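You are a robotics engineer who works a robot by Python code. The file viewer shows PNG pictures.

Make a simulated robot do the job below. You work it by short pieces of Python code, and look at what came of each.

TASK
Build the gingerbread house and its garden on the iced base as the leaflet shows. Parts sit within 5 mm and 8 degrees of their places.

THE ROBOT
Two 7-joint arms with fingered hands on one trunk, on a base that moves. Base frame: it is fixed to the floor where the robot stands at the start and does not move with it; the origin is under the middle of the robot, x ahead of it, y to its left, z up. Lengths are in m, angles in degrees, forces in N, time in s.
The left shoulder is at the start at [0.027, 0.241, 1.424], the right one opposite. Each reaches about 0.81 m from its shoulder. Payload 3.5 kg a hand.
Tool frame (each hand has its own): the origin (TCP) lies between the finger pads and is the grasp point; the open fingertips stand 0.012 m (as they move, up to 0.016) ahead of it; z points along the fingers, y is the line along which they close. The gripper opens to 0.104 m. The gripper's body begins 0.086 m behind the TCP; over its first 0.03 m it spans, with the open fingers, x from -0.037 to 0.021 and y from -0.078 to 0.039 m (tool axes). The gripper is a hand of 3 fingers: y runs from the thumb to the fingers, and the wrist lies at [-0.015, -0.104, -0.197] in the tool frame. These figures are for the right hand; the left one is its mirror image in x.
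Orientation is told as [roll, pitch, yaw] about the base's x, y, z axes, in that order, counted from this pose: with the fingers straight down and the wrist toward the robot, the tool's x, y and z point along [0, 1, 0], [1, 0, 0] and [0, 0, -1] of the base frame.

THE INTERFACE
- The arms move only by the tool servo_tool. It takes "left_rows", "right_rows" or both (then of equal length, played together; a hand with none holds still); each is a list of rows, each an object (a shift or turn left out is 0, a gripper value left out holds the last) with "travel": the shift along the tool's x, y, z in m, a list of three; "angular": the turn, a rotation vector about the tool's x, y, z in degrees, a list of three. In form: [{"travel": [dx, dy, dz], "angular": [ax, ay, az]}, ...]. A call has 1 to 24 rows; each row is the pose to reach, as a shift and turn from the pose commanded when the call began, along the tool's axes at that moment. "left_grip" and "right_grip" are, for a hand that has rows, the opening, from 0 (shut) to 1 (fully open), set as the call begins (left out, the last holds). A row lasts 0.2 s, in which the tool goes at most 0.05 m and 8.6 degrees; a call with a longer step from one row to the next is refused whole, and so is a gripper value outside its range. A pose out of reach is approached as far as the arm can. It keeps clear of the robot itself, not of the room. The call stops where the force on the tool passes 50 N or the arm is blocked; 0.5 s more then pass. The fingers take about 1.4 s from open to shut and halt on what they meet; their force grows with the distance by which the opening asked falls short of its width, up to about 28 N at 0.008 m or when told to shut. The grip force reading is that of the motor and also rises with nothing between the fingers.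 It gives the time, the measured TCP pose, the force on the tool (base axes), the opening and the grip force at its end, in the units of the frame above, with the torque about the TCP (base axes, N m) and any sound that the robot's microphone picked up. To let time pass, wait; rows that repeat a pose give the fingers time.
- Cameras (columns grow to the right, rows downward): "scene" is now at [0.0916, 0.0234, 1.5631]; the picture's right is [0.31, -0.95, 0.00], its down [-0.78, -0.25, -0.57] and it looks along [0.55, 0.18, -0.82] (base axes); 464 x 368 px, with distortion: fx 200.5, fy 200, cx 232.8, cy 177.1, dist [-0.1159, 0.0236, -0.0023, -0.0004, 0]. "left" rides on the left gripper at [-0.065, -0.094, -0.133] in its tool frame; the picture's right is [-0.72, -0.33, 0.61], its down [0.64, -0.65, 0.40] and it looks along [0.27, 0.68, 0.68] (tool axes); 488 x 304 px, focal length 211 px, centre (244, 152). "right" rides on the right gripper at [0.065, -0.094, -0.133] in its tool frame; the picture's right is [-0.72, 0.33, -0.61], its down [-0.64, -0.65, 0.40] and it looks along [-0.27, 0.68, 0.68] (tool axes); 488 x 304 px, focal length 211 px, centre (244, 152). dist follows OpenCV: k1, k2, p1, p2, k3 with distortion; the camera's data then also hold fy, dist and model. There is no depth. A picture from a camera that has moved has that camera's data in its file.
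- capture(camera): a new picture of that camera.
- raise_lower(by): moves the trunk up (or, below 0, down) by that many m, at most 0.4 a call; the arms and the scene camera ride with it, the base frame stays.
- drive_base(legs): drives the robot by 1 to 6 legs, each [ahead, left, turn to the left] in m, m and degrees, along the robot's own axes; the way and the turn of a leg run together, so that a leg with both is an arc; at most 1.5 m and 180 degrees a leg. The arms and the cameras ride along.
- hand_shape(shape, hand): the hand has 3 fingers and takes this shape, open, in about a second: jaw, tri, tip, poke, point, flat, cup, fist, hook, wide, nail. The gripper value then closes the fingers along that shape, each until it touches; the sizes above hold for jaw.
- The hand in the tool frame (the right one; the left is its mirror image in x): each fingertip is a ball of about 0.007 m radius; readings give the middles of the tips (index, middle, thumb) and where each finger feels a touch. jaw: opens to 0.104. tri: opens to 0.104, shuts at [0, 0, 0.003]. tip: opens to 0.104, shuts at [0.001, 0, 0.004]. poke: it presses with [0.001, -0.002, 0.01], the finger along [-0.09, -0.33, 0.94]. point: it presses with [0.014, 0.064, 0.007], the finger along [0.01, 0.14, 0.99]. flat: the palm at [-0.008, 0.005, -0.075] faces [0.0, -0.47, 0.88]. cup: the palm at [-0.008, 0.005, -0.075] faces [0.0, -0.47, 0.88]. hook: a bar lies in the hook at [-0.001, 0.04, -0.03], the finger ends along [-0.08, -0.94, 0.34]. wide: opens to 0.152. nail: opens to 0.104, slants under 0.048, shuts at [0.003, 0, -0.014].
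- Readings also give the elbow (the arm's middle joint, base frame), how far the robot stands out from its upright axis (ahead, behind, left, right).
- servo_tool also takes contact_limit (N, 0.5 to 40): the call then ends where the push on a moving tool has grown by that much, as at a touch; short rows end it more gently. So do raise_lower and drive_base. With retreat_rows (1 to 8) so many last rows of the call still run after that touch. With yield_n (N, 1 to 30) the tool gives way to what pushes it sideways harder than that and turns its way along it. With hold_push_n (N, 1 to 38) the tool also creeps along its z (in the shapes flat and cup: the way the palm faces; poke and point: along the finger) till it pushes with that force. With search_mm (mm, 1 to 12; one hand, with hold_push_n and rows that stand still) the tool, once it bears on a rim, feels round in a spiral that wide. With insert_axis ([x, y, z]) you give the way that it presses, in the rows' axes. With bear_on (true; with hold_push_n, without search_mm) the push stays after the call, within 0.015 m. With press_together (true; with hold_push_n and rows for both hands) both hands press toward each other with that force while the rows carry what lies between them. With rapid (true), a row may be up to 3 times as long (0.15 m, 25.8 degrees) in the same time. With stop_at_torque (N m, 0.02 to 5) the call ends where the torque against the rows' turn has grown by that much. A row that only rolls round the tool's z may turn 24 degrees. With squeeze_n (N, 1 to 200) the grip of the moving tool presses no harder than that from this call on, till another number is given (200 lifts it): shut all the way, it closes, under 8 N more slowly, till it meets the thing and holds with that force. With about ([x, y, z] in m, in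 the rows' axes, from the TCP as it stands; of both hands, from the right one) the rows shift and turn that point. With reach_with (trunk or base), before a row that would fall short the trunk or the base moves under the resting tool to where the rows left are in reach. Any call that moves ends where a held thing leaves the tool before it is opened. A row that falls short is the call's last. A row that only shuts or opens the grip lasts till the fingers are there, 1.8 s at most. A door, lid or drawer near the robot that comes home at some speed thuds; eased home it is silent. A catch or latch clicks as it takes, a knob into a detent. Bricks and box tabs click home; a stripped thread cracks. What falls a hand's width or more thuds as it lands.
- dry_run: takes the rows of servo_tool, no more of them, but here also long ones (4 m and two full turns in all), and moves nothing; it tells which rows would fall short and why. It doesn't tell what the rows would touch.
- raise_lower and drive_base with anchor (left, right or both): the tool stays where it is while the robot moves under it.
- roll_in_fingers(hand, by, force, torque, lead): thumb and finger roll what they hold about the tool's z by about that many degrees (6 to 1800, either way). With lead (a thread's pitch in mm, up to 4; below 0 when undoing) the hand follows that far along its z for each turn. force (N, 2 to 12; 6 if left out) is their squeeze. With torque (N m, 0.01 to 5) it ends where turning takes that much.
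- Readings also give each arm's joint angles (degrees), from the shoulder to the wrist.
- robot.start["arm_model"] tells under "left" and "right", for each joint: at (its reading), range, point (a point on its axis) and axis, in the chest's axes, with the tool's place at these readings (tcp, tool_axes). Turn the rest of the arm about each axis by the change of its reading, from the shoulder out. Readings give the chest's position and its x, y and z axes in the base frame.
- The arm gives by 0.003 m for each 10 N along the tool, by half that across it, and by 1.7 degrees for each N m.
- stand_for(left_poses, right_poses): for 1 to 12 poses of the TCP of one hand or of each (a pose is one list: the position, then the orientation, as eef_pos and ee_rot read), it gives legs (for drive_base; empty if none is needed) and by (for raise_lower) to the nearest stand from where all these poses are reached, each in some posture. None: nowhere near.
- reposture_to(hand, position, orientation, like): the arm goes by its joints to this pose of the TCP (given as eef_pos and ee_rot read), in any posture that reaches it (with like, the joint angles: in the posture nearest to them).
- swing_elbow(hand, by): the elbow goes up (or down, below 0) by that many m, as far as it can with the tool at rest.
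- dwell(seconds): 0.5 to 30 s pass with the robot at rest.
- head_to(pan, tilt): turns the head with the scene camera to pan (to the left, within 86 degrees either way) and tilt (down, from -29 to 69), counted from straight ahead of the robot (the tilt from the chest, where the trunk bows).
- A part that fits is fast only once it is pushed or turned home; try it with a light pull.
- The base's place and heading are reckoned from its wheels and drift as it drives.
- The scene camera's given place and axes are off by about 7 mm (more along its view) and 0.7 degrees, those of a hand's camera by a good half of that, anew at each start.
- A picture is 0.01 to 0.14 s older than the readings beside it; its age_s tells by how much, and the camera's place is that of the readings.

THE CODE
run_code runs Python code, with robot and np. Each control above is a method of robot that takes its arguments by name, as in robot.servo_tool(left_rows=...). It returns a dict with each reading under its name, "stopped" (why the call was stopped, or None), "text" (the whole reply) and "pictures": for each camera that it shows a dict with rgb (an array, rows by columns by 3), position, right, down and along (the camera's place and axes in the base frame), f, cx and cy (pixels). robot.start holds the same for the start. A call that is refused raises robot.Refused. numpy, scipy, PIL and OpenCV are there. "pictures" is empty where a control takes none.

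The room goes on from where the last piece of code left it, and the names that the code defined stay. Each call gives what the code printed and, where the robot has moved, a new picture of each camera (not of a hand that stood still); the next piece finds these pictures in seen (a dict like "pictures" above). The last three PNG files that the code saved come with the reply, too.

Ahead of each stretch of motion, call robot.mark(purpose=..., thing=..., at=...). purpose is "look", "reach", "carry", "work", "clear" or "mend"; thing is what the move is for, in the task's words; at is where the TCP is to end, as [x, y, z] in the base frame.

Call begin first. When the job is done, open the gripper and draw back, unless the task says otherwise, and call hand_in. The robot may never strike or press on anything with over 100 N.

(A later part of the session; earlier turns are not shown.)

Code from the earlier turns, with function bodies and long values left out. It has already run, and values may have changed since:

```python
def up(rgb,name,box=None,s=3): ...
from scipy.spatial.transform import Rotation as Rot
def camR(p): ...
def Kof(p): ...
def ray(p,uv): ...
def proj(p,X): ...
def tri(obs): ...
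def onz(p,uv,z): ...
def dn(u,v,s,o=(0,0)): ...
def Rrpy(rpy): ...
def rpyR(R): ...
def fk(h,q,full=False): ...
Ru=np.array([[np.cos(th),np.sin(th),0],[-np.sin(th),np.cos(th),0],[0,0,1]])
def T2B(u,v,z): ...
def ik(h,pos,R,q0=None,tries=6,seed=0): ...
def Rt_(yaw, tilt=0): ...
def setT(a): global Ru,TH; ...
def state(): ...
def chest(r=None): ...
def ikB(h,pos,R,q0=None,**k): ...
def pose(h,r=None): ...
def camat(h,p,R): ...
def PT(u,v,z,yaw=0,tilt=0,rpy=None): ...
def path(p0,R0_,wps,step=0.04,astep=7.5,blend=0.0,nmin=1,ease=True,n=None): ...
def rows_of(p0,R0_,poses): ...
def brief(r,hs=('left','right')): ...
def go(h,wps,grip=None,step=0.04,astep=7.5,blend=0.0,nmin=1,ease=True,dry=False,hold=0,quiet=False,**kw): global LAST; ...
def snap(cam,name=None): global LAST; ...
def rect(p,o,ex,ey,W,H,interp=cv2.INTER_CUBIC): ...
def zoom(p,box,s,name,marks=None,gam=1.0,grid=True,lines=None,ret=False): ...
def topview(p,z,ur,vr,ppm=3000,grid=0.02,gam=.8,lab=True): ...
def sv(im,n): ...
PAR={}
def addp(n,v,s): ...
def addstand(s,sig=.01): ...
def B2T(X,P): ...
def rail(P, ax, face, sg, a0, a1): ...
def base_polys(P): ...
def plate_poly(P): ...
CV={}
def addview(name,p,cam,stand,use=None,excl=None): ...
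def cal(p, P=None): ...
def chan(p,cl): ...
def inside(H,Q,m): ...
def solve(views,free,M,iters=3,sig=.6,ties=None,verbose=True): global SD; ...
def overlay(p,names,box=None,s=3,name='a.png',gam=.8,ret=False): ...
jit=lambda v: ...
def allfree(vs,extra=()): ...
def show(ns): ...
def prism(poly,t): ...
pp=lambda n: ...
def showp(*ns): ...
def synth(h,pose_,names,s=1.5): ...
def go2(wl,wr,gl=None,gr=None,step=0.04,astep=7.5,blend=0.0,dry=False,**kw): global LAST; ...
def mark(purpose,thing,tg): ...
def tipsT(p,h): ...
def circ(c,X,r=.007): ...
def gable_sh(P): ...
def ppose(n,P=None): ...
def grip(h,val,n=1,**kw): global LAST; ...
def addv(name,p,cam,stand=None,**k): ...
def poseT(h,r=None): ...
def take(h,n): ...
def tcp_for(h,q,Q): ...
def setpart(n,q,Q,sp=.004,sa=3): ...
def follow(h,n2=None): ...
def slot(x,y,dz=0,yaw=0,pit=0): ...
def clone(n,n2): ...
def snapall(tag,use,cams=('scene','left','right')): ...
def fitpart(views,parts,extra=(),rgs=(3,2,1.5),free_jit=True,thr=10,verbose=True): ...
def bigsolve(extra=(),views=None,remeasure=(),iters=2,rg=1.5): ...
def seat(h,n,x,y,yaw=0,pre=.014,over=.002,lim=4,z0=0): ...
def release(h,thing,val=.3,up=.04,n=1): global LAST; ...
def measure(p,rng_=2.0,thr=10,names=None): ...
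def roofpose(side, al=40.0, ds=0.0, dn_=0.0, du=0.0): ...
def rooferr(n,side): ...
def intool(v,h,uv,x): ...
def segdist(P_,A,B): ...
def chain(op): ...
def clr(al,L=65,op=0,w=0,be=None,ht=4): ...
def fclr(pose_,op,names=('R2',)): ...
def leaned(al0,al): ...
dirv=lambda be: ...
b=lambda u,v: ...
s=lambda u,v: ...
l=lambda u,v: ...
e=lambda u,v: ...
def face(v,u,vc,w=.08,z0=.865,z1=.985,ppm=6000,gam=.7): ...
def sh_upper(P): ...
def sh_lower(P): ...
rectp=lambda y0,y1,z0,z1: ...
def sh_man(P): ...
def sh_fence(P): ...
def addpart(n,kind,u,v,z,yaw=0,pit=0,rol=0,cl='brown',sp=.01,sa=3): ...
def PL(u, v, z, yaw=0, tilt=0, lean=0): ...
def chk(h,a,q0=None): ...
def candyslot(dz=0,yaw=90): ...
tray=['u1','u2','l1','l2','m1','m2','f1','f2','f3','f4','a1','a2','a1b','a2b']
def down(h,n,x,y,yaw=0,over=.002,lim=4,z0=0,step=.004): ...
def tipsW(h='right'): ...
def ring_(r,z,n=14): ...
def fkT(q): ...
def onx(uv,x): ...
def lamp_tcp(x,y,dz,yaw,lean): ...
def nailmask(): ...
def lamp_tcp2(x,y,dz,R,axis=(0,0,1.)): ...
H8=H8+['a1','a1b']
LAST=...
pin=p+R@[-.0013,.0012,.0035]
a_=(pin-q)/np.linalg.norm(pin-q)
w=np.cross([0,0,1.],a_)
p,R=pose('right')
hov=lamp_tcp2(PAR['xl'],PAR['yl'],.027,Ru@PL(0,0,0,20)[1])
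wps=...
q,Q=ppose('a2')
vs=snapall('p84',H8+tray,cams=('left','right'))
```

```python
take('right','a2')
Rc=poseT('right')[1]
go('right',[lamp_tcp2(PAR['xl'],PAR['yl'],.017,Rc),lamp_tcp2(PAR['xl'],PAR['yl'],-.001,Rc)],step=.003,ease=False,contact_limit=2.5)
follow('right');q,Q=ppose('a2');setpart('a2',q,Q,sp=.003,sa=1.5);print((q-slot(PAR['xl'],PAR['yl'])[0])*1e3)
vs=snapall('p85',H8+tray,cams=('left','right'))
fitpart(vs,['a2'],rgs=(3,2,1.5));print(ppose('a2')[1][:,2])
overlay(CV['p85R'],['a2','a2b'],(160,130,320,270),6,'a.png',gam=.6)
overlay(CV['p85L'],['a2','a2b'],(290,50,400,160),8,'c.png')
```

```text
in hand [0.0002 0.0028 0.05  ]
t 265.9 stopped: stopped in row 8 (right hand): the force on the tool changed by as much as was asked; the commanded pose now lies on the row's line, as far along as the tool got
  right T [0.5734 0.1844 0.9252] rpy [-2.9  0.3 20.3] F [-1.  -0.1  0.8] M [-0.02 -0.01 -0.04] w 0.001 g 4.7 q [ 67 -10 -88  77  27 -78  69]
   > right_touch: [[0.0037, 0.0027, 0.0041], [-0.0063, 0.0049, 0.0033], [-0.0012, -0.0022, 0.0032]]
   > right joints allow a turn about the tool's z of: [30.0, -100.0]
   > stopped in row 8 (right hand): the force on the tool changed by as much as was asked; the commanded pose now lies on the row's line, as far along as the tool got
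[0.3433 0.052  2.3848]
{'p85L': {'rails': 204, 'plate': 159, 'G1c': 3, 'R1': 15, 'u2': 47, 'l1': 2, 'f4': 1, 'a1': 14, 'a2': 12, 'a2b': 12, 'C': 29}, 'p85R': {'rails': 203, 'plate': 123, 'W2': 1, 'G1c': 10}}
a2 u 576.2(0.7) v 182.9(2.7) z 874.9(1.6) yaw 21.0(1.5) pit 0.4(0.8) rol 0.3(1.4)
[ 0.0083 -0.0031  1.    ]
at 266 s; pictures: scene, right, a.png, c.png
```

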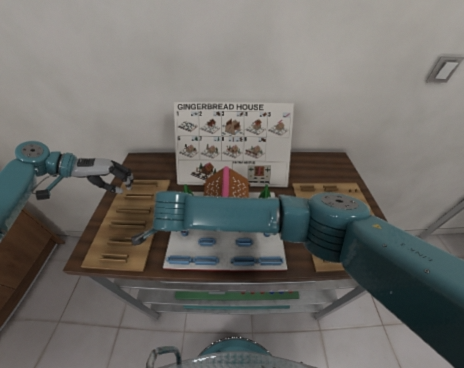

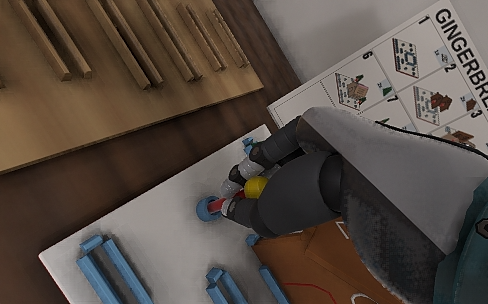

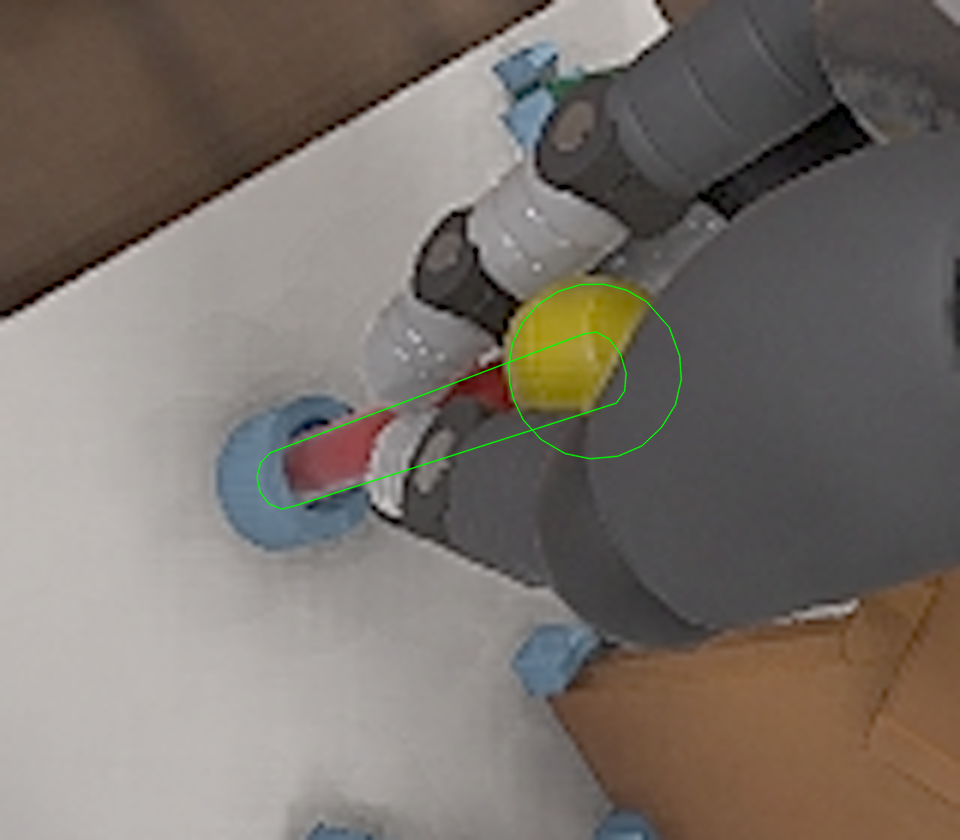

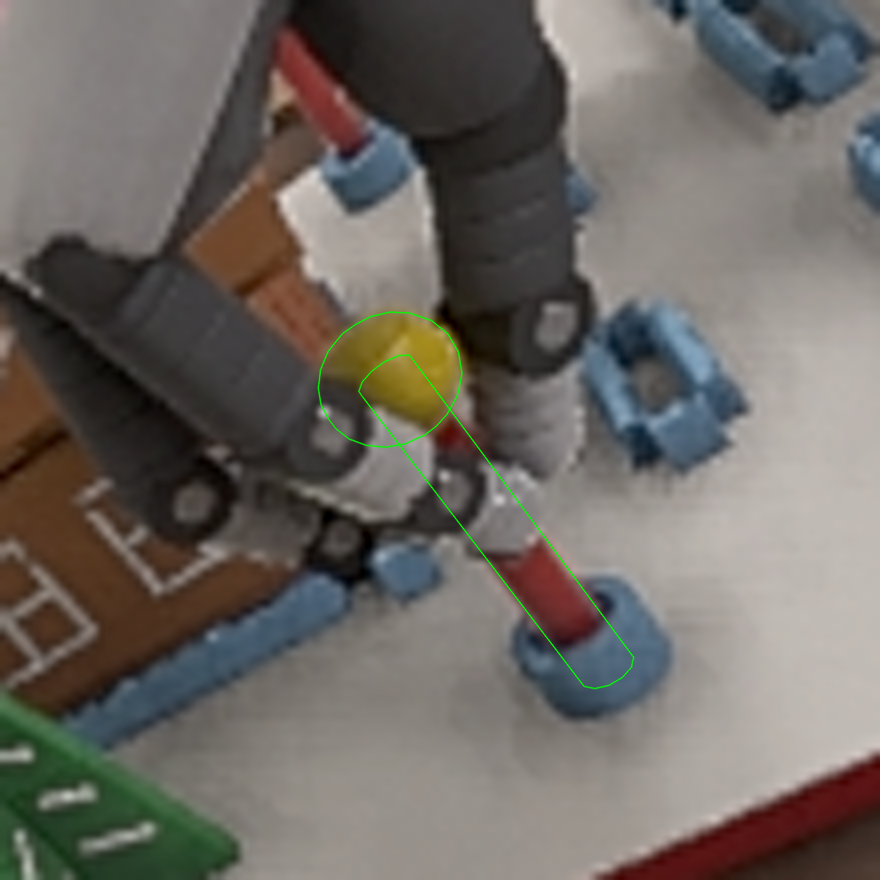

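```python
p,R=release('right','lamp',.33,up=.06)
go('right',(p,R),step=.018,ease=False,quiet=True)
tray.remove('a2');tray.remove('a2b');H8=H8+['a2','a2b']
g=PL(.612,-.241,.9325,90,0,-15)
mark('reach','gingerbread man',g)
wps=[PL(.57,.17,1.05,25,0,-3),PL(.58,.0,1.06,55,0,-10),PL(.608,-.225,1.01,88,0,-15),PL(.611,-.241,.99,90,0,-15)]
go('right',wps,step=.045,blend=.8)
if not LAST['stopped']:
    LAST=robot.hand_shape(shape='tip',hand='right')
    go('right',PL(.611,-.241,.965,90,0,-15),grip=.33,step=.005,ease=False)
    print(LAST['right_fingertips'],LAST['right_width'])
vs=snapall('p86',H8+tray)
fitpart(vs,['m1','a2'],rgs=(3,2,1.5))
overlay(CV['p86R'],['m1','m2','f1'],(140,110,340,290),5,'a.png',gam=.6)
overlay(CV['p86L'],['a2','a2b','a1','a1b','m1'],(290,10,420,160),6,'c.png')
```

```text
t 271.7 stopped: None
  right T [ 0.6109 -0.2419  0.989 ] rpy [-15.1  -0.2  90. ] F [-0.1  0.2  0.2] M [0.04 0.02 0.01] w 0.034 g 0.2 q [ 72  64 -76  97 109 -55 -73]
   > right joints allow a turn about the tool's z of: [40.0, -140.0]
t 274.3 stopped: None
  right T [ 0.6108 -0.2406  0.9655] rpy [-15.1   0.   90.5] F [0.3 1.1 0.2] M [ 0.03 -0.03 -0.03] w 0.0409 g 0.2 q [ 70  63 -77  95 108 -53 -76]
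   > right joints allow a turn about the tool's z of: [30.0, -140.0]
[[-0.0001, 0.0261, 0.004], [-0.0089, -0.0034, -0.0471], [-0.0008, -0.0283, 0.0039]] 0.0409
{'p86S': {'rails': 164, 'plate': 110, 'G2b': 1, 'G1c': 12, 'R2': 18, 'R1': 18, 'u1': 7, 'u2': 7, 'l1': 6, 'l2': 8, 'a1': 6, 'a2': 6, 'C': 24}, 'p86L': {'rails': 218, 'plate': 167, 'G1c': 3, 'R2': 1, 'R1': 20, 'u2': 47, 'l1': 2, 'm2': 1, 'f2': 1, 'f4': 2, 'a1': 16, 'a2': 24, 'a2b': 19, 'C': 34}, 'p86R': {'rails': 186, 'plate': 102, 'W1': 1, 'G1c': 10, 'R2': 3, 'R1': 2, 'u1': 10, 'm1': 33, 'm2': 12, 'f1': 19, 'f2': 13, 'f3': 30, 'a1': 22, 'a1b': 18, 'a2': 18, 'a2b': 1, 'C': 31}}
m1 u 612.6(0.7) v -241.6(0.4) z 0.0(0.2) yaw 1.1(1.0) pit -0.3(0.8) rol -0.0(0.1)
a2 u 576.1(0.5) v 183.2(1.3) z 875.6(0.8) yaw 21.0(1.5) pit 0.3(0.7) rol 0.5(1.3)
at 274 s; pictures: scene, right, a.png, c.png
```

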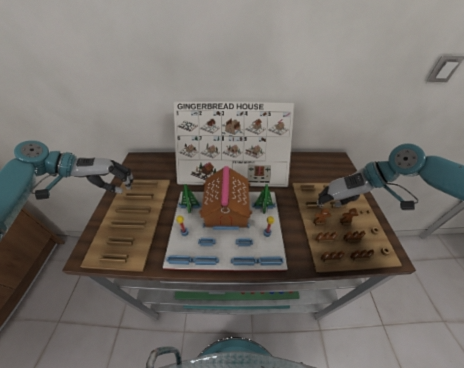

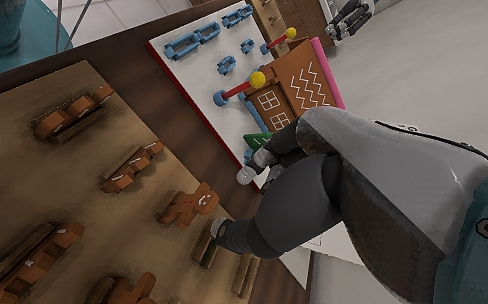

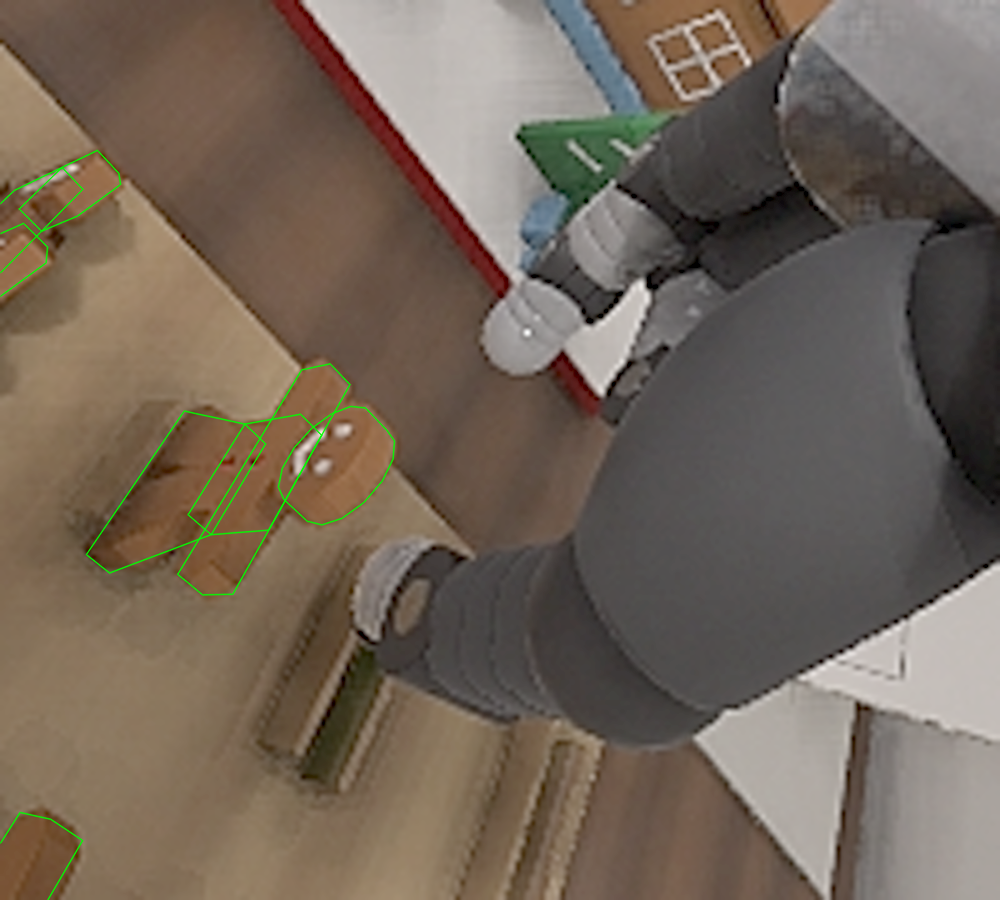

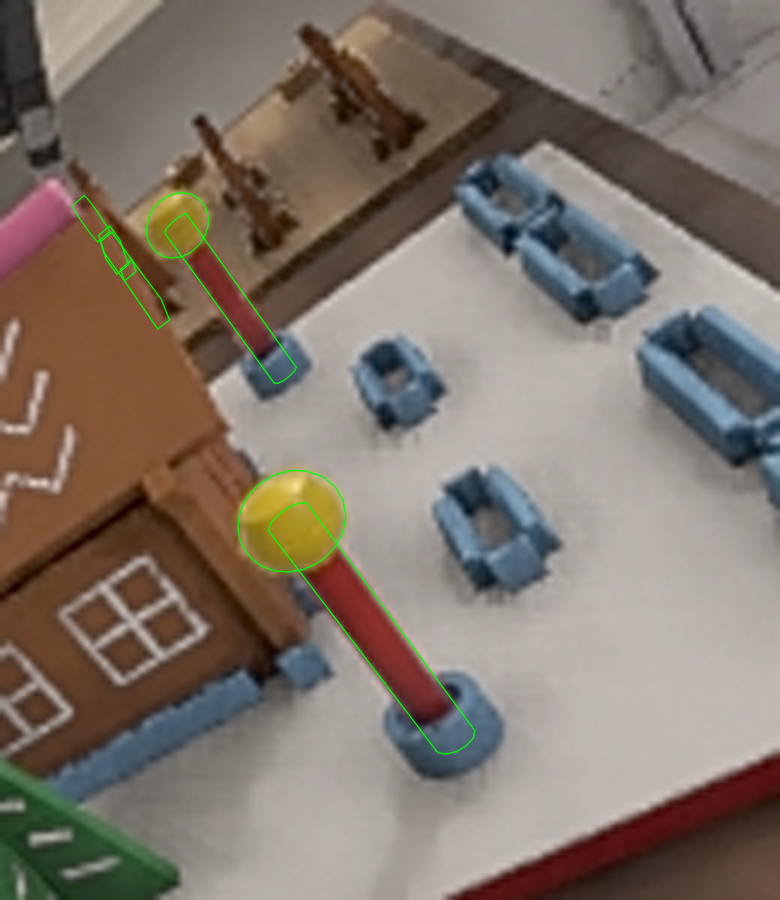

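```python
g=PL(.6118,-.2412,.9316,90,0,-15)
mark('reach','gingerbread man',g)
go('right',g,step=.012,grip=.29)
print(tipsW().round(4))
vs=snapall('p87',H8+tray)
fitpart(vs+['p86R'],['m1'],rgs=(3,2,1.5))
q,Q=ppose('m1');print('head',q+Q[:,2]*.06)
overlay(CV['p87R'],['m1'],(160,140,290,260),7,'a.png',gam=.6)
```

```text
t 275.6 stopped: None
  right T [ 0.6122 -0.2418  0.9315] rpy [-14.5   0.   89.8] F [-0.8 -1.2  0.6] M [0.   0.04 0.01] w 0.0305 g 0.0 q [ 66  61 -77  92 108 -51 -78]
   > right joints allow a turn about the tool's z of: [30.0, -140.0]
[[ 0.6124 -0.2197  0.9277]
 [ 0.609  -0.2452  0.9793]
 [ 0.6127 -0.2651  0.9288]]
{'p87S': {'rails': 166, 'plate': 110, 'G2b': 1, 'G1c': 12, 'R2': 18, 'R1': 18, 'u1': 7, 'u2': 7, 'l1': 6, 'l2': 8, 'f1': 1, 'a1': 6, 'a2': 6, 'C': 24}, 'p87L': {'rails': 220, 'plate': 167, 'G1c': 3, 'R2': 1, 'R1': 20, 'u2': 47, 'l1': 2, 'f4': 1, 'a1': 16, 'a2': 24, 'a2b': 19, 'C': 34}, 'p87R': {'rails': 160, 'plate': 81, 'W1': 1, 'G1c': 11, 'R2': 1, 'R1': 4, 'u1': 7, 'm1': 24, 'm2': 11, 'f1': 15, 'f2': 10, 'f3': 26, 'a1': 27, 'a1b': 17, 'a2': 20, 'a2b': 1, 'C': 36}, 'p86R': {'rails': 186, 'plate': 102, 'W1': 1, 'G1c': 10, 'R2': 3, 'R1': 2, 'u1': 10, 'm1': 33, 'm2': 12, 'f1': 18, 'f2': 11, 'f3': 29, 'a1': 22, 'a1b': 18, 'a2': 18, 'a2b': 1, 'C': 31}}
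m1 u 612.8(0.6) v -241.5(0.3) z 0.0(0.2) yaw 1.0(0.8) pit -0.6(0.6) rol -0.0(0.1)
head [ 0.6122 -0.2415  0.9308]
at 276 s; pictures: scene, right, a.png
```

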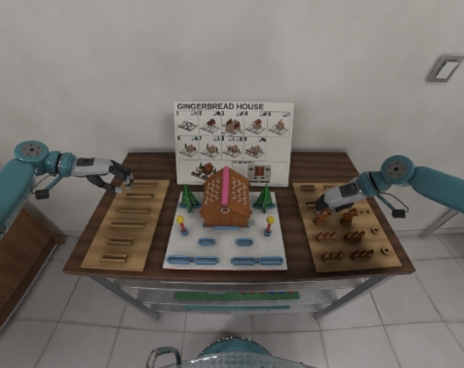

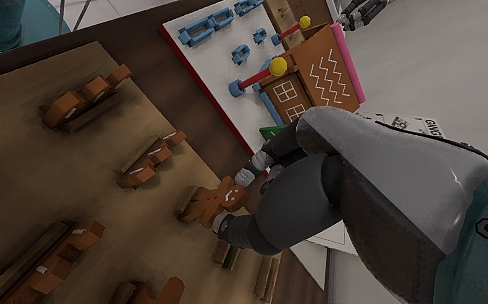

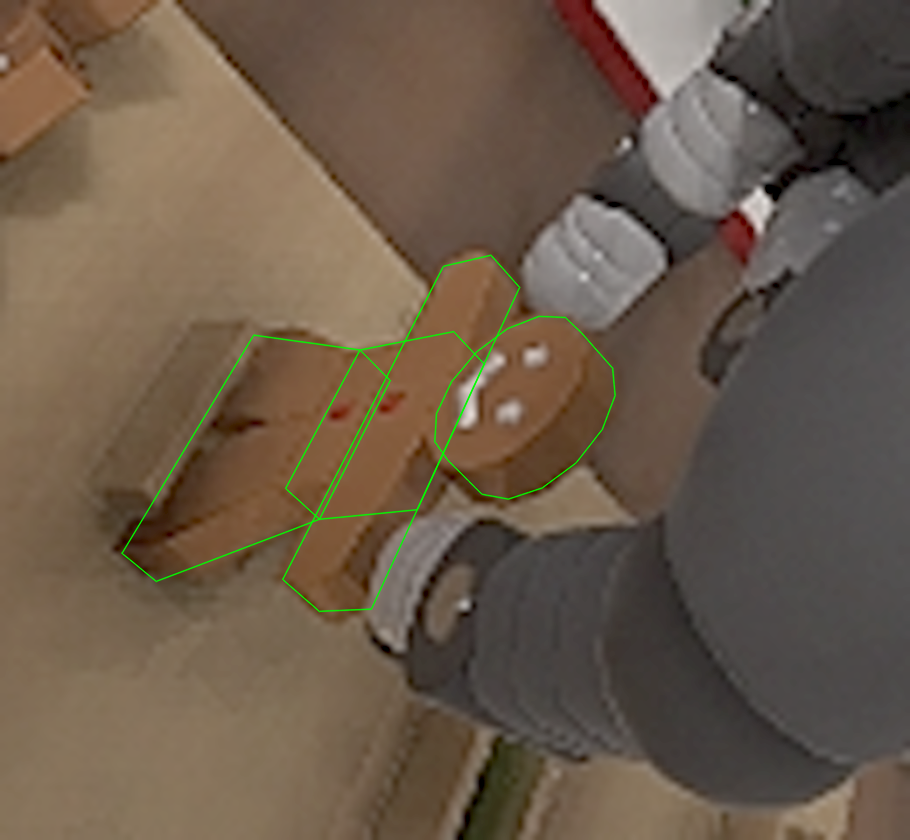

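```python
grip('right',0,squeeze_n=5)
take('right','m1')
p,R=pose('right')
mark('carry','gingerbread man',tcp_for('right',*slot(PAR['xm'],PAR['ym'],.002,0)))
go('right',(p+[0,0,.008],R),step=.004,ease=False)
print(LAST['right_fingertips'])
follow('right')
vs=snapall('p88',H8+tray,cams=('right',))
fitpart(vs,['m1'],rgs=(3,2,1.5))
overlay(CV['p88R'],['m1'],(160,140,290,260),7,'a.png',gam=.6)
```

```text
t 277.0 stopped: None
  right T [ 0.6122 -0.2416  0.9319] rpy [-14.5   0.   89.8] F [ 1.   0.3 -0.2] M [0.   0.   0.04] w 0.0204 g 5.3 q [ 66  61 -77  92 108 -51 -78]
   > left_mean force: [0.04, 0.07, -0.06]
   > right_mean force: [-0.01, 0.11, 0.28]
   > right_touch: [[0.0, 0.0111, 0.0032], -, [0.0014, -0.0119, 0.0035]]
   > right joints allow a turn about the tool's z of: [30.0, -140.0]
  tips [[0.0011, 0.0158, 0.0039], [-0.0089, -0.0031, -0.0521], [0.0008, -0.0185, 0.0034]]
in hand [0.0147 0.0001 0.0593]
t 277.7 stopped: None
  right T [ 0.6128 -0.241   0.941 ] rpy [-14.6   0.   89.8] F [ 0.1 -1.   1.1] M [-0.02  0.03 -0.01] w 0.019 g 5.3 q [ 66  62 -77  93 108 -51 -78]
   > right_touch: [[0.0011, 0.0113, 0.0033], -, [0.0005, -0.0124, 0.0037]]
   > right joints allow a turn about the tool's z of: [30.0, -140.0]
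[[0.0011, 0.0158, 0.0039], [-0.0086, -0.0022, -0.0565], [0.0008, -0.0185, 0.0034]]
{'p88R': {'rails': 166, 'plate': 86, 'G1c': 12, 'R1': 4, 'u1': 8, 'm1': 26, 'm2': 12, 'f1': 18, 'f2': 14, 'f3': 31, 'a1': 26, 'a1b': 19, 'a2': 20, 'a2b': 1, 'C': 36}}
m1 u 612.1(1.3) v -239.3(1.4) z 880.1(1.6) yaw 1.1(1.4) pit -1.2(1.2) rol 3.1(1.2)
at 278 s; pictures: scene, right, a.png
```

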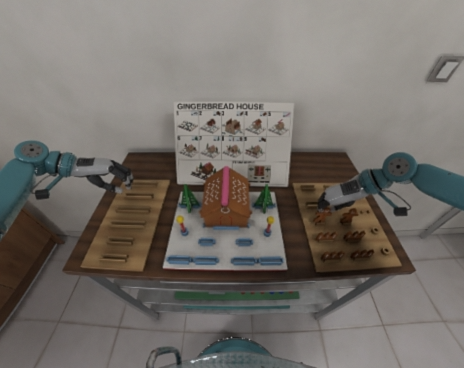

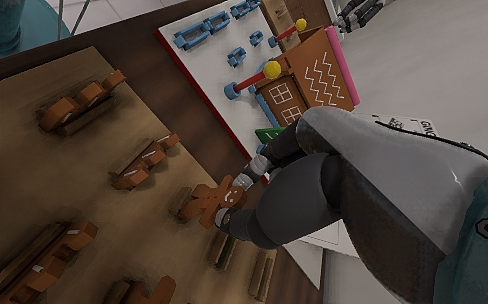

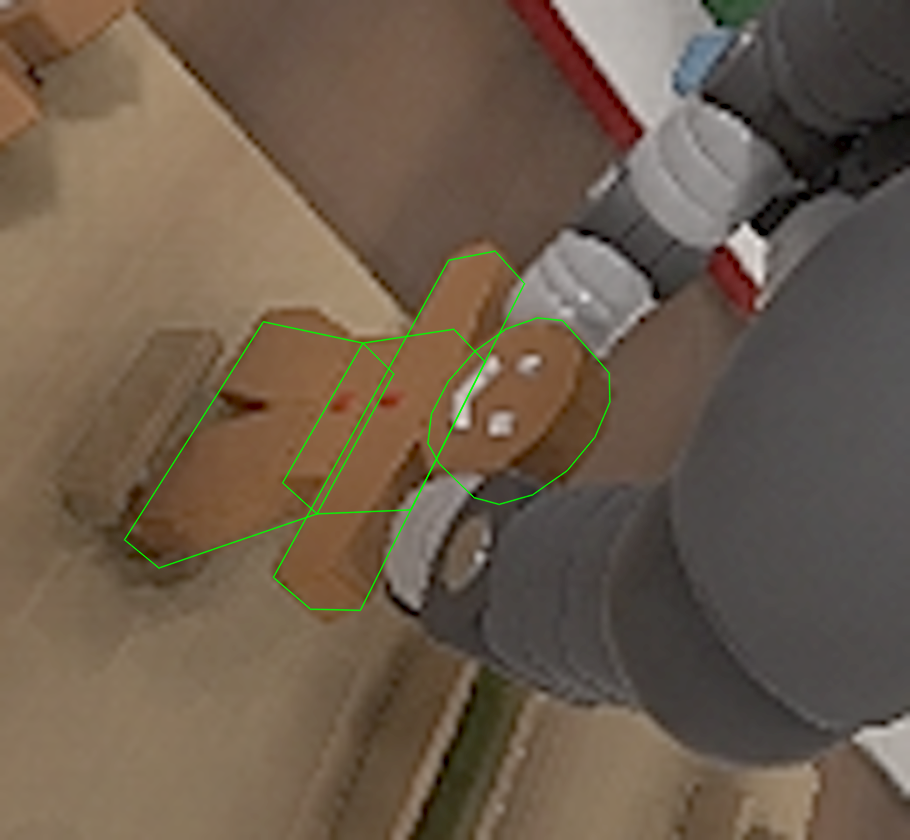

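```python
take('right','m1')
p,R=pose('right')
hov=tcp_for('right',*slot(PAR['xm'],PAR['ym'],.026,0))
wps=[(p+[0,0,.045],R),PL(.525,-.15,1.0,90,0,-15),PL(.53,.09,.99,90,0,-15),(hov[0]+[0,0,.02],hov[1]),hov]
go('right',wps,step=.033,blend=.8)
print(LAST['right_fingertips'])
follow('right')
vs=snapall('p89',H8+tray)
fitpart(vs,['m1'],rgs=(4,3,2,1.5));print(slot(PAR['xm'],PAR['ym'])[0])
overlay(CV['p89R'],['m1','rails'],(150,140,290,270),7,'a.png',gam=.6)
overlay(CV['p89L'],['m1','rails'],(305,25,405,125),8,'c.png')
```

```text
in hand [0.0161 0.0017 0.0588]
t 281.3 stopped: None
  right T [0.5478 0.1137 0.9579] rpy [-13.6   3.1  88.3] F [ 0.6  0.6 -0.5] M [ 0.03  0.03 -0.01] w 0.0173 g 5.5 q [ 73  13 -86  98  59 -57  -6]
   > right_touch: [[-0.0005, 0.0105, 0.0028], -, [0.0004, -0.0108, 0.0042]]
   > right joints allow a turn about the tool's z of: [110.0, -100.0]
[[0.0002, 0.0163, 0.0042], [-0.0086, -0.0022, -0.0565], [0.0001, -0.0177, 0.0024]]
{'p89S': {'rails': 127, 'plate': 101, 'G1c': 5, 'R2': 5, 'R1': 8, 'u1': 2, 'u2': 3, 'l1': 5, 'l2': 1, 'm1': 11, 'a1': 6, 'a2': 6}, 'p89L': {'rails': 203, 'plate': 163, 'G1c': 3, 'R2': 1, 'R1': 15, 'u2': 47, 'l1': 1, 'm1': 14, 'm2': 1, 'f3': 1, 'a1': 16, 'a2': 24, 'a2b': 19, 'C': 33}, 'p89R': {'rails': 407, 'plate': 303, 'G2b': 3, 'G1c': 7, 'R1': 15, 'm1': 44, 'a2': 10, 'C': 4}}
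m1 u 546.0(0.4) v 115.0(0.6) z 896.8(0.7) yaw -1.5(0.9) pit 1.2(0.7) rol 0.5(0.8)
[0.5458 0.1131 0.8728]
at 281 s; pictures: scene, right, a.png, c.png
```

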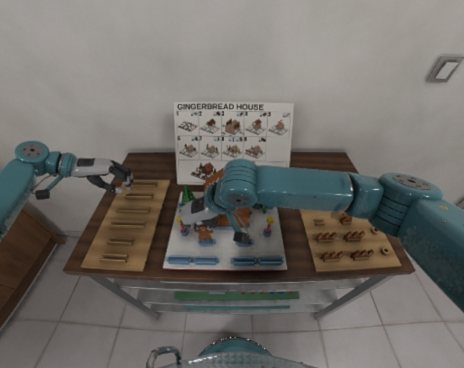

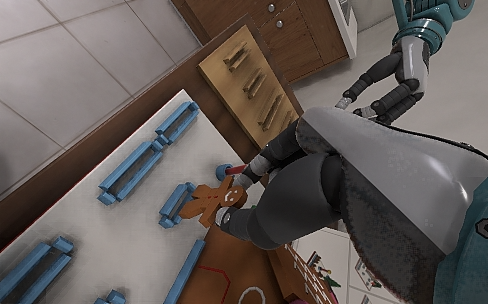

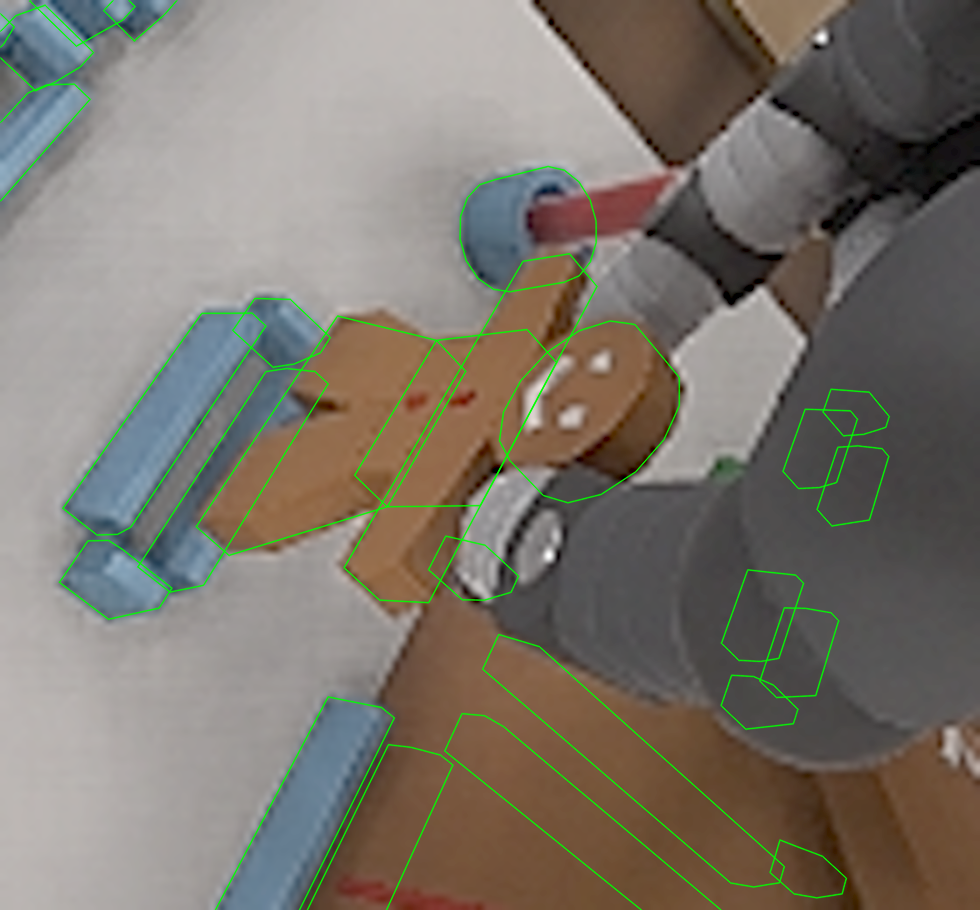

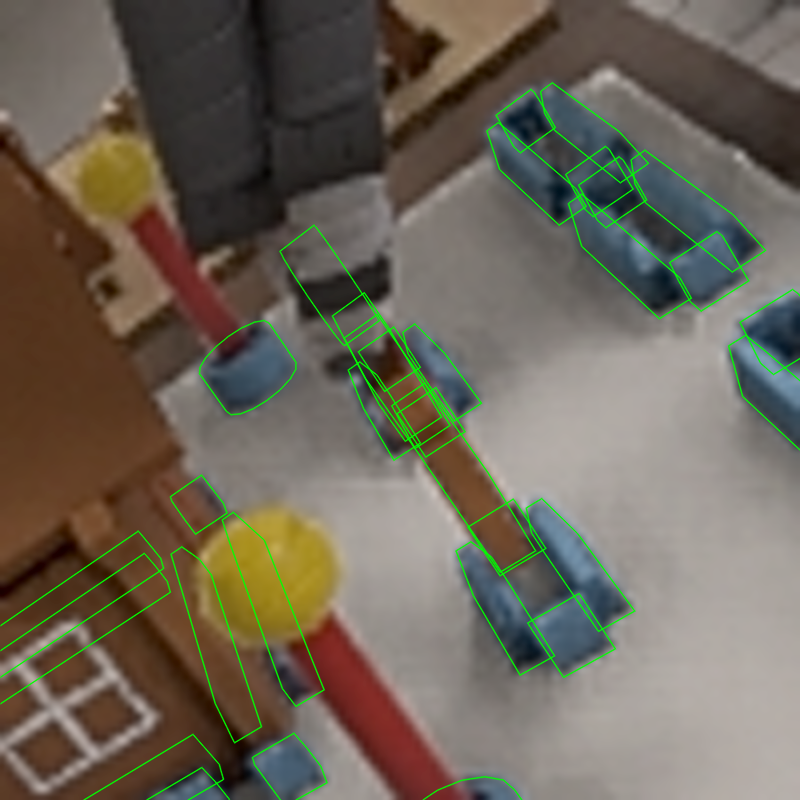

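```python
take('right','m1')
seat('right','m1',PAR['xm'],PAR['ym'],pre=.016,over=.001,lim=2.5)
vs=snapall('p90',H8+tray,cams=('left','right'))
fitpart(vs,['m1'],rgs=(3,2,1.5))
overlay(CV['p90R'],['m1'],(150,140,290,270),7,'a.png',gam=.6)
zoom(CV['p90L'],(305,25,405,125),8,'c.png')
```

```text
in hand [0.0161 0.0045 0.0588]
t 283.9 stopped: stopped in row 5 (right hand): the force on the tool changed by as much as was asked; the commanded pose now lies on the row's line, as far along as the tool got
  right T [0.5464 0.1132 0.9347] rpy [-15.1   3.5  89.6] F [-0.1 -0.1  1.1] M [0.02 0.   0.  ] w 0.0174 g 4.9 q [ 71  13 -88  97  56 -54  -8]
   > right_touch: [[0.0005, 0.0111, 0.0036], -, [0.0006, -0.0109, 0.0032]]
   > right joints allow a turn about the tool's z of: [120.0, -100.0]
   > stopped in row 5 (right hand): the force on the tool changed by as much as was asked; the commanded pose now lies on the row's line, as far along as the tool got
part - slot (mm) [0.4023 0.8597 0.7946]
{'p90L': {'rails': 197, 'plate': 156, 'G1c': 3, 'R2': 1, 'R1': 16, 'u2': 47, 'l1': 2, 'm1': 9, 'm2': 1, 'f1': 2, 'f2': 1, 'a1': 16, 'a2': 24, 'a2b': 19, 'C': 33}, 'p90R': {'rails': 412, 'plate': 409, 'G2b': 1, 'R1': 12, 'm1': 28}}
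m1 u 545.9(0.8) v 112.9(1.0) z 876.0(0.9) yaw 0.4(1.2) pit -1.0(1.2) rol 0.4(1.1)
at 284 s; pictures: scene, right, a.png, c.png
```

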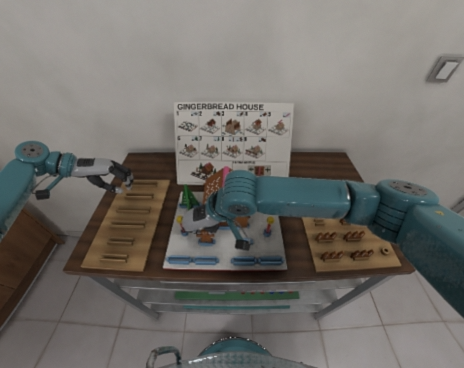

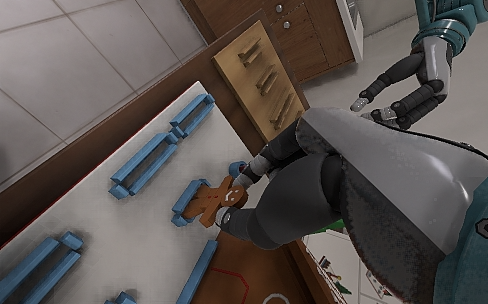

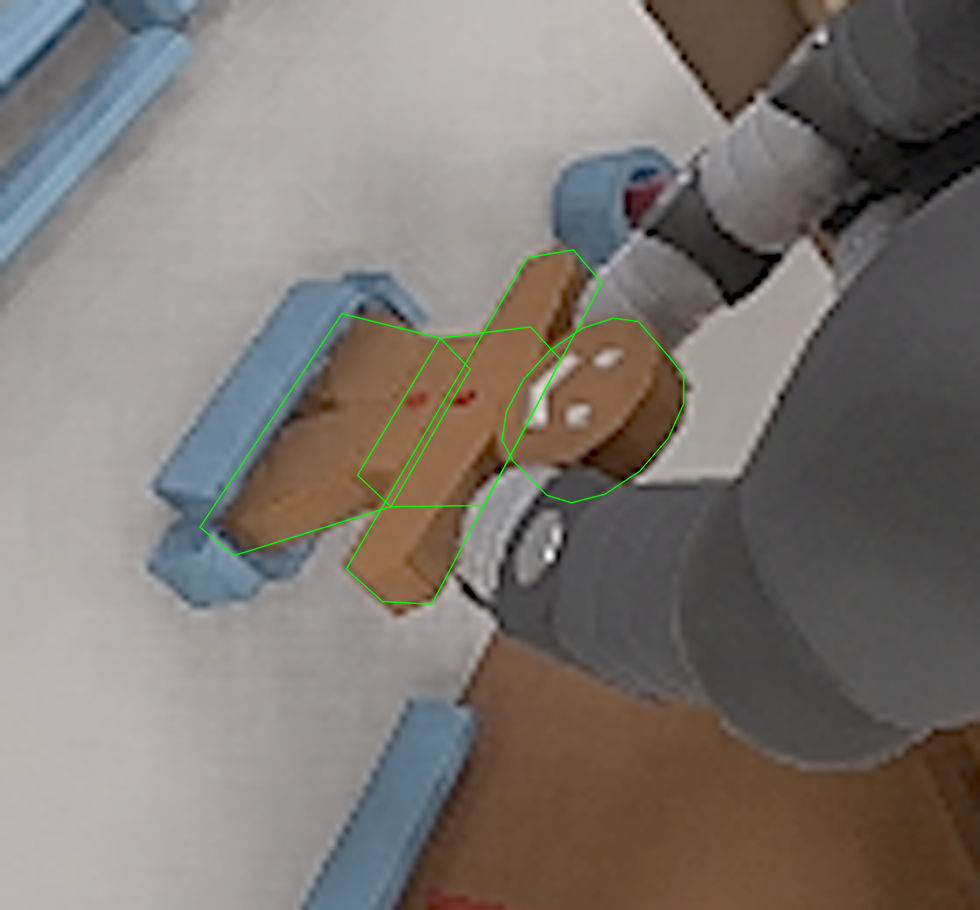

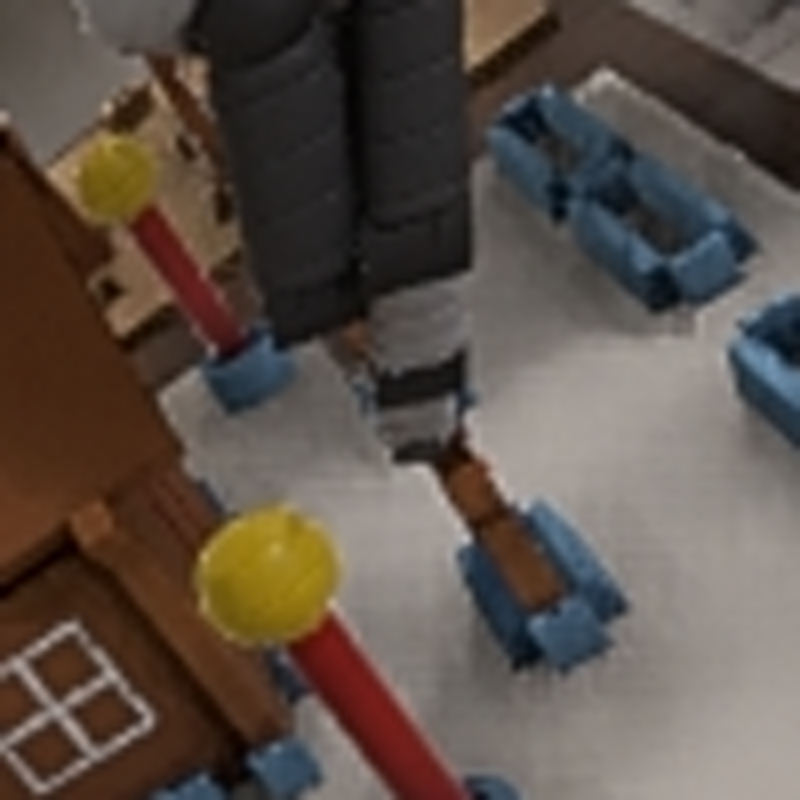

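```python
p,R=release('right','gingerbread man',.3,up=.035)
go('right',(p,R),step=.012,ease=False,quiet=True)
tray.remove('m1');H8=H8+['m1']
g=PL(.6118,-.331,.9316,90,0,-15)
mark('reach','gingerbread man',g)
wps=[PL(.535,.10,.995,90,0,-15),PL(.53,-.12,1.0,90,0,-15),PL(.605,-.315,.99,90,0,-15),PL(.611,-.331,.98,90,0,-15),PL(.611,-.331,.962,90,0,-15)]
go('right',wps,step=.045,blend=.6)
vs=snapall('p91',H8+tray)
fitpart(vs,['m1','m2'],rgs=(3,2,1.5))
overlay(CV['p91R'],['m2','f1'],(140,110,340,290),5,'a.png',gam=.6)
overlay(CV['p91L'],['m1'],(305,25,405,125),8,'c.png')
```

```text
t 289.7 stopped: None
  right T [ 0.6136 -0.3306  0.9624] rpy [-15.    0.   90.2] F [ 0.3 -0.9 -0.2] M [-0.04  0.01  0.04] w 0.03 g 0.0 q [ 67  68 -74  84 118 -60 -93]
   > right joints allow a turn about the tool's z of: [40.0, -120.0]
{'p91S': {'rails': 163, 'plate': 110, 'G2b': 1, 'G1c': 12, 'R2': 18, 'R1': 18, 'u1': 7, 'u2': 7, 'l1': 6, 'l2': 8, 'm1': 7, 'f2': 1, 'a1': 6, 'a2': 6, 'C': 24}, 'p91L': {'rails': 200, 'plate': 167, 'G1c': 4, 'R2': 2, 'R1': 20, 'u2': 47, 'l1': 2, 'm1': 22, 'f1': 1, 'f2': 1, 'f3': 1, 'f4': 2, 'a1': 16, 'a2': 24, 'a2b': 19, 'C': 34}, 'p91R': {'rails': 125, 'plate': 73, 'G1c': 2, 'R2': 13, 'u1': 22, 'l2': 1, 'm1': 12, 'm2': 9, 'f1': 15, 'f2': 20, 'f3': 18, 'f4': 6, 'a1': 19, 'a1b': 8, 'a2': 16, 'C': 30}}
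m1 u 545.7(0.7) v 113.1(1.7) z 874.9(1.0) yaw -0.5(1.4) pit 0.2(0.8) rol 0.7(2.0)
m2 u 613.2(1.0) v -331.6(0.6) z 0.0(0.2) yaw 0.1(1.5) pit -0.4(1.1) rol -0.0(0.1)
at 290 s; pictures: scene, right, a.png, c.png
```

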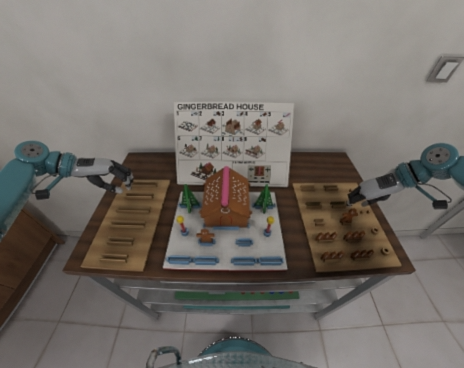

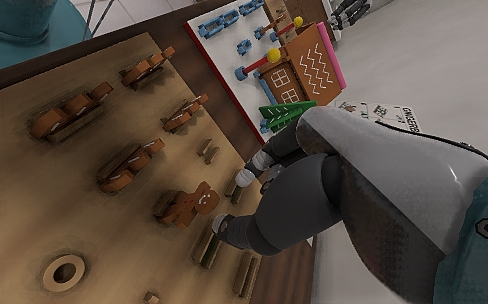

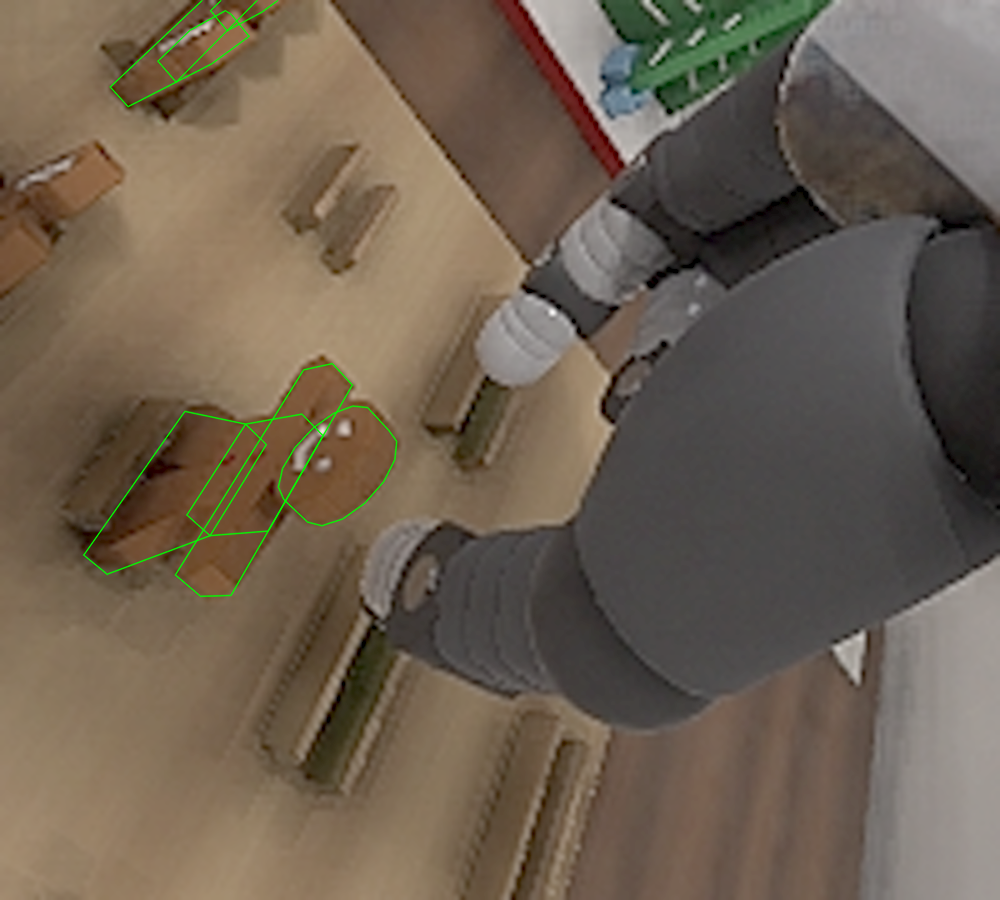

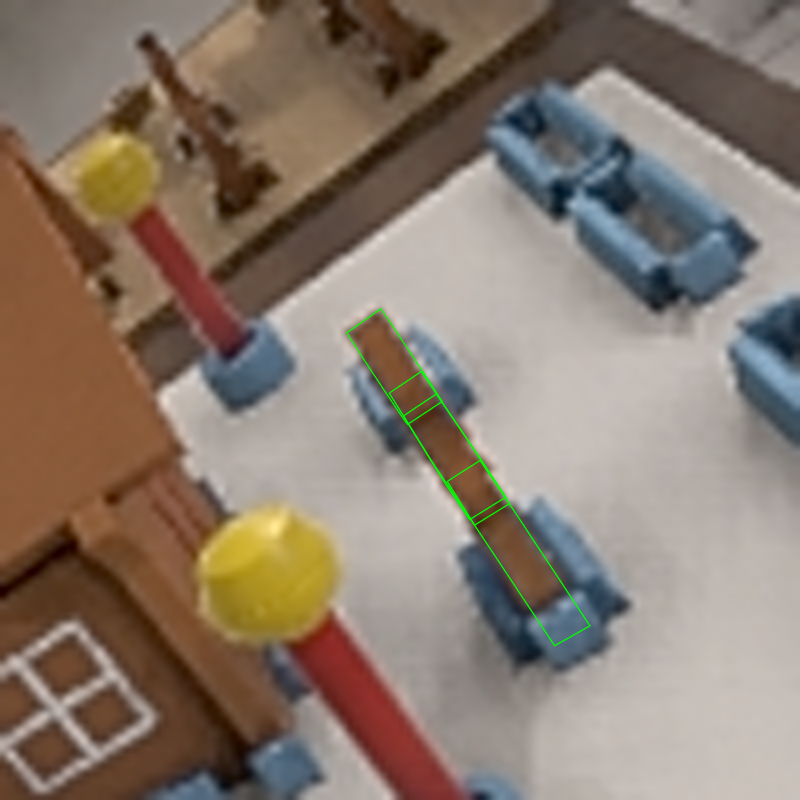

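```python
g=PL(.6118,-.3313,.9314,90,0,-15)
mark('reach','gingerbread man',g)
go('right',g,step=.012)
print(tipsW().round(4))
vs=snapall('p92',H8+tray)
fitpart(vs+['p91R'],['m2'],rgs=(3,2,1.5))
q,Q=ppose('m2');print('head',q+Q[:,2]*.06)
overlay(CV['p92R'],['m2'],(160,140,290,260),7,'a.png',gam=.6)
```

```text
t 290.9 stopped: None
  right T [ 0.6113 -0.3307  0.9313] rpy [-15.1   0.   90.1] F [-0.4  0.1 -0.3] M [-0.01  0.02  0.02] w 0.03 g 0.0 q [ 63  66 -74  81 118 -58 -96]
   > right joints allow a turn about the tool's z of: [40.0, -120.0]
[[ 0.6125 -0.307   0.9273]
 [ 0.6082 -0.3344  0.9783]
 [ 0.6128 -0.3534  0.9284]]
{'p92S': {'rails': 163, 'plate': 110, 'G2b': 1, 'G1c': 12, 'R2': 18, 'R1': 18, 'u1': 7, 'u2': 7, 'l1': 6, 'l2': 8, 'm1': 7, 'a1': 6, 'a2': 6, 'C': 24}, 'p92L': {'rails': 203, 'plate': 167, 'G1c': 3, 'R2': 1, 'R1': 20, 'u2': 47, 'l1': 3, 'm1': 22, 'f2': 2, 'f3': 1, 'f4': 2, 'a1': 16, 'a2': 24, 'a2b': 19, 'C': 34}, 'p92R': {'rails': 102, 'plate': 63, 'W1': 1, 'G1c': 1, 'R2': 15, 'u1': 27, 'm1': 12, 'm2': 11, 'f1': 22, 'f2': 18, 'f3': 20, 'f4': 4, 'a1': 22, 'a1b': 6, 'a2': 18, 'C': 31}, 'p91R': {'rails': 124, 'plate': 73, 'G1c': 2, 'R2': 13, 'u1': 22, 'l2': 1, 'm1': 12, 'm2': 9, 'f1': 15, 'f2': 19, 'f3': 18, 'f4': 9, 'a1': 19, 'a1b': 8, 'a2': 16, 'C': 30}}
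m2 u 613.3(0.8) v -331.6(0.5) z 0.0(0.2) yaw 0.1(1.4) pit -0.7(0.9) rol -0.0(0.1)
head [ 0.6126 -0.3316  0.9308]
at 291 s; pictures: scene, right, a.png
```

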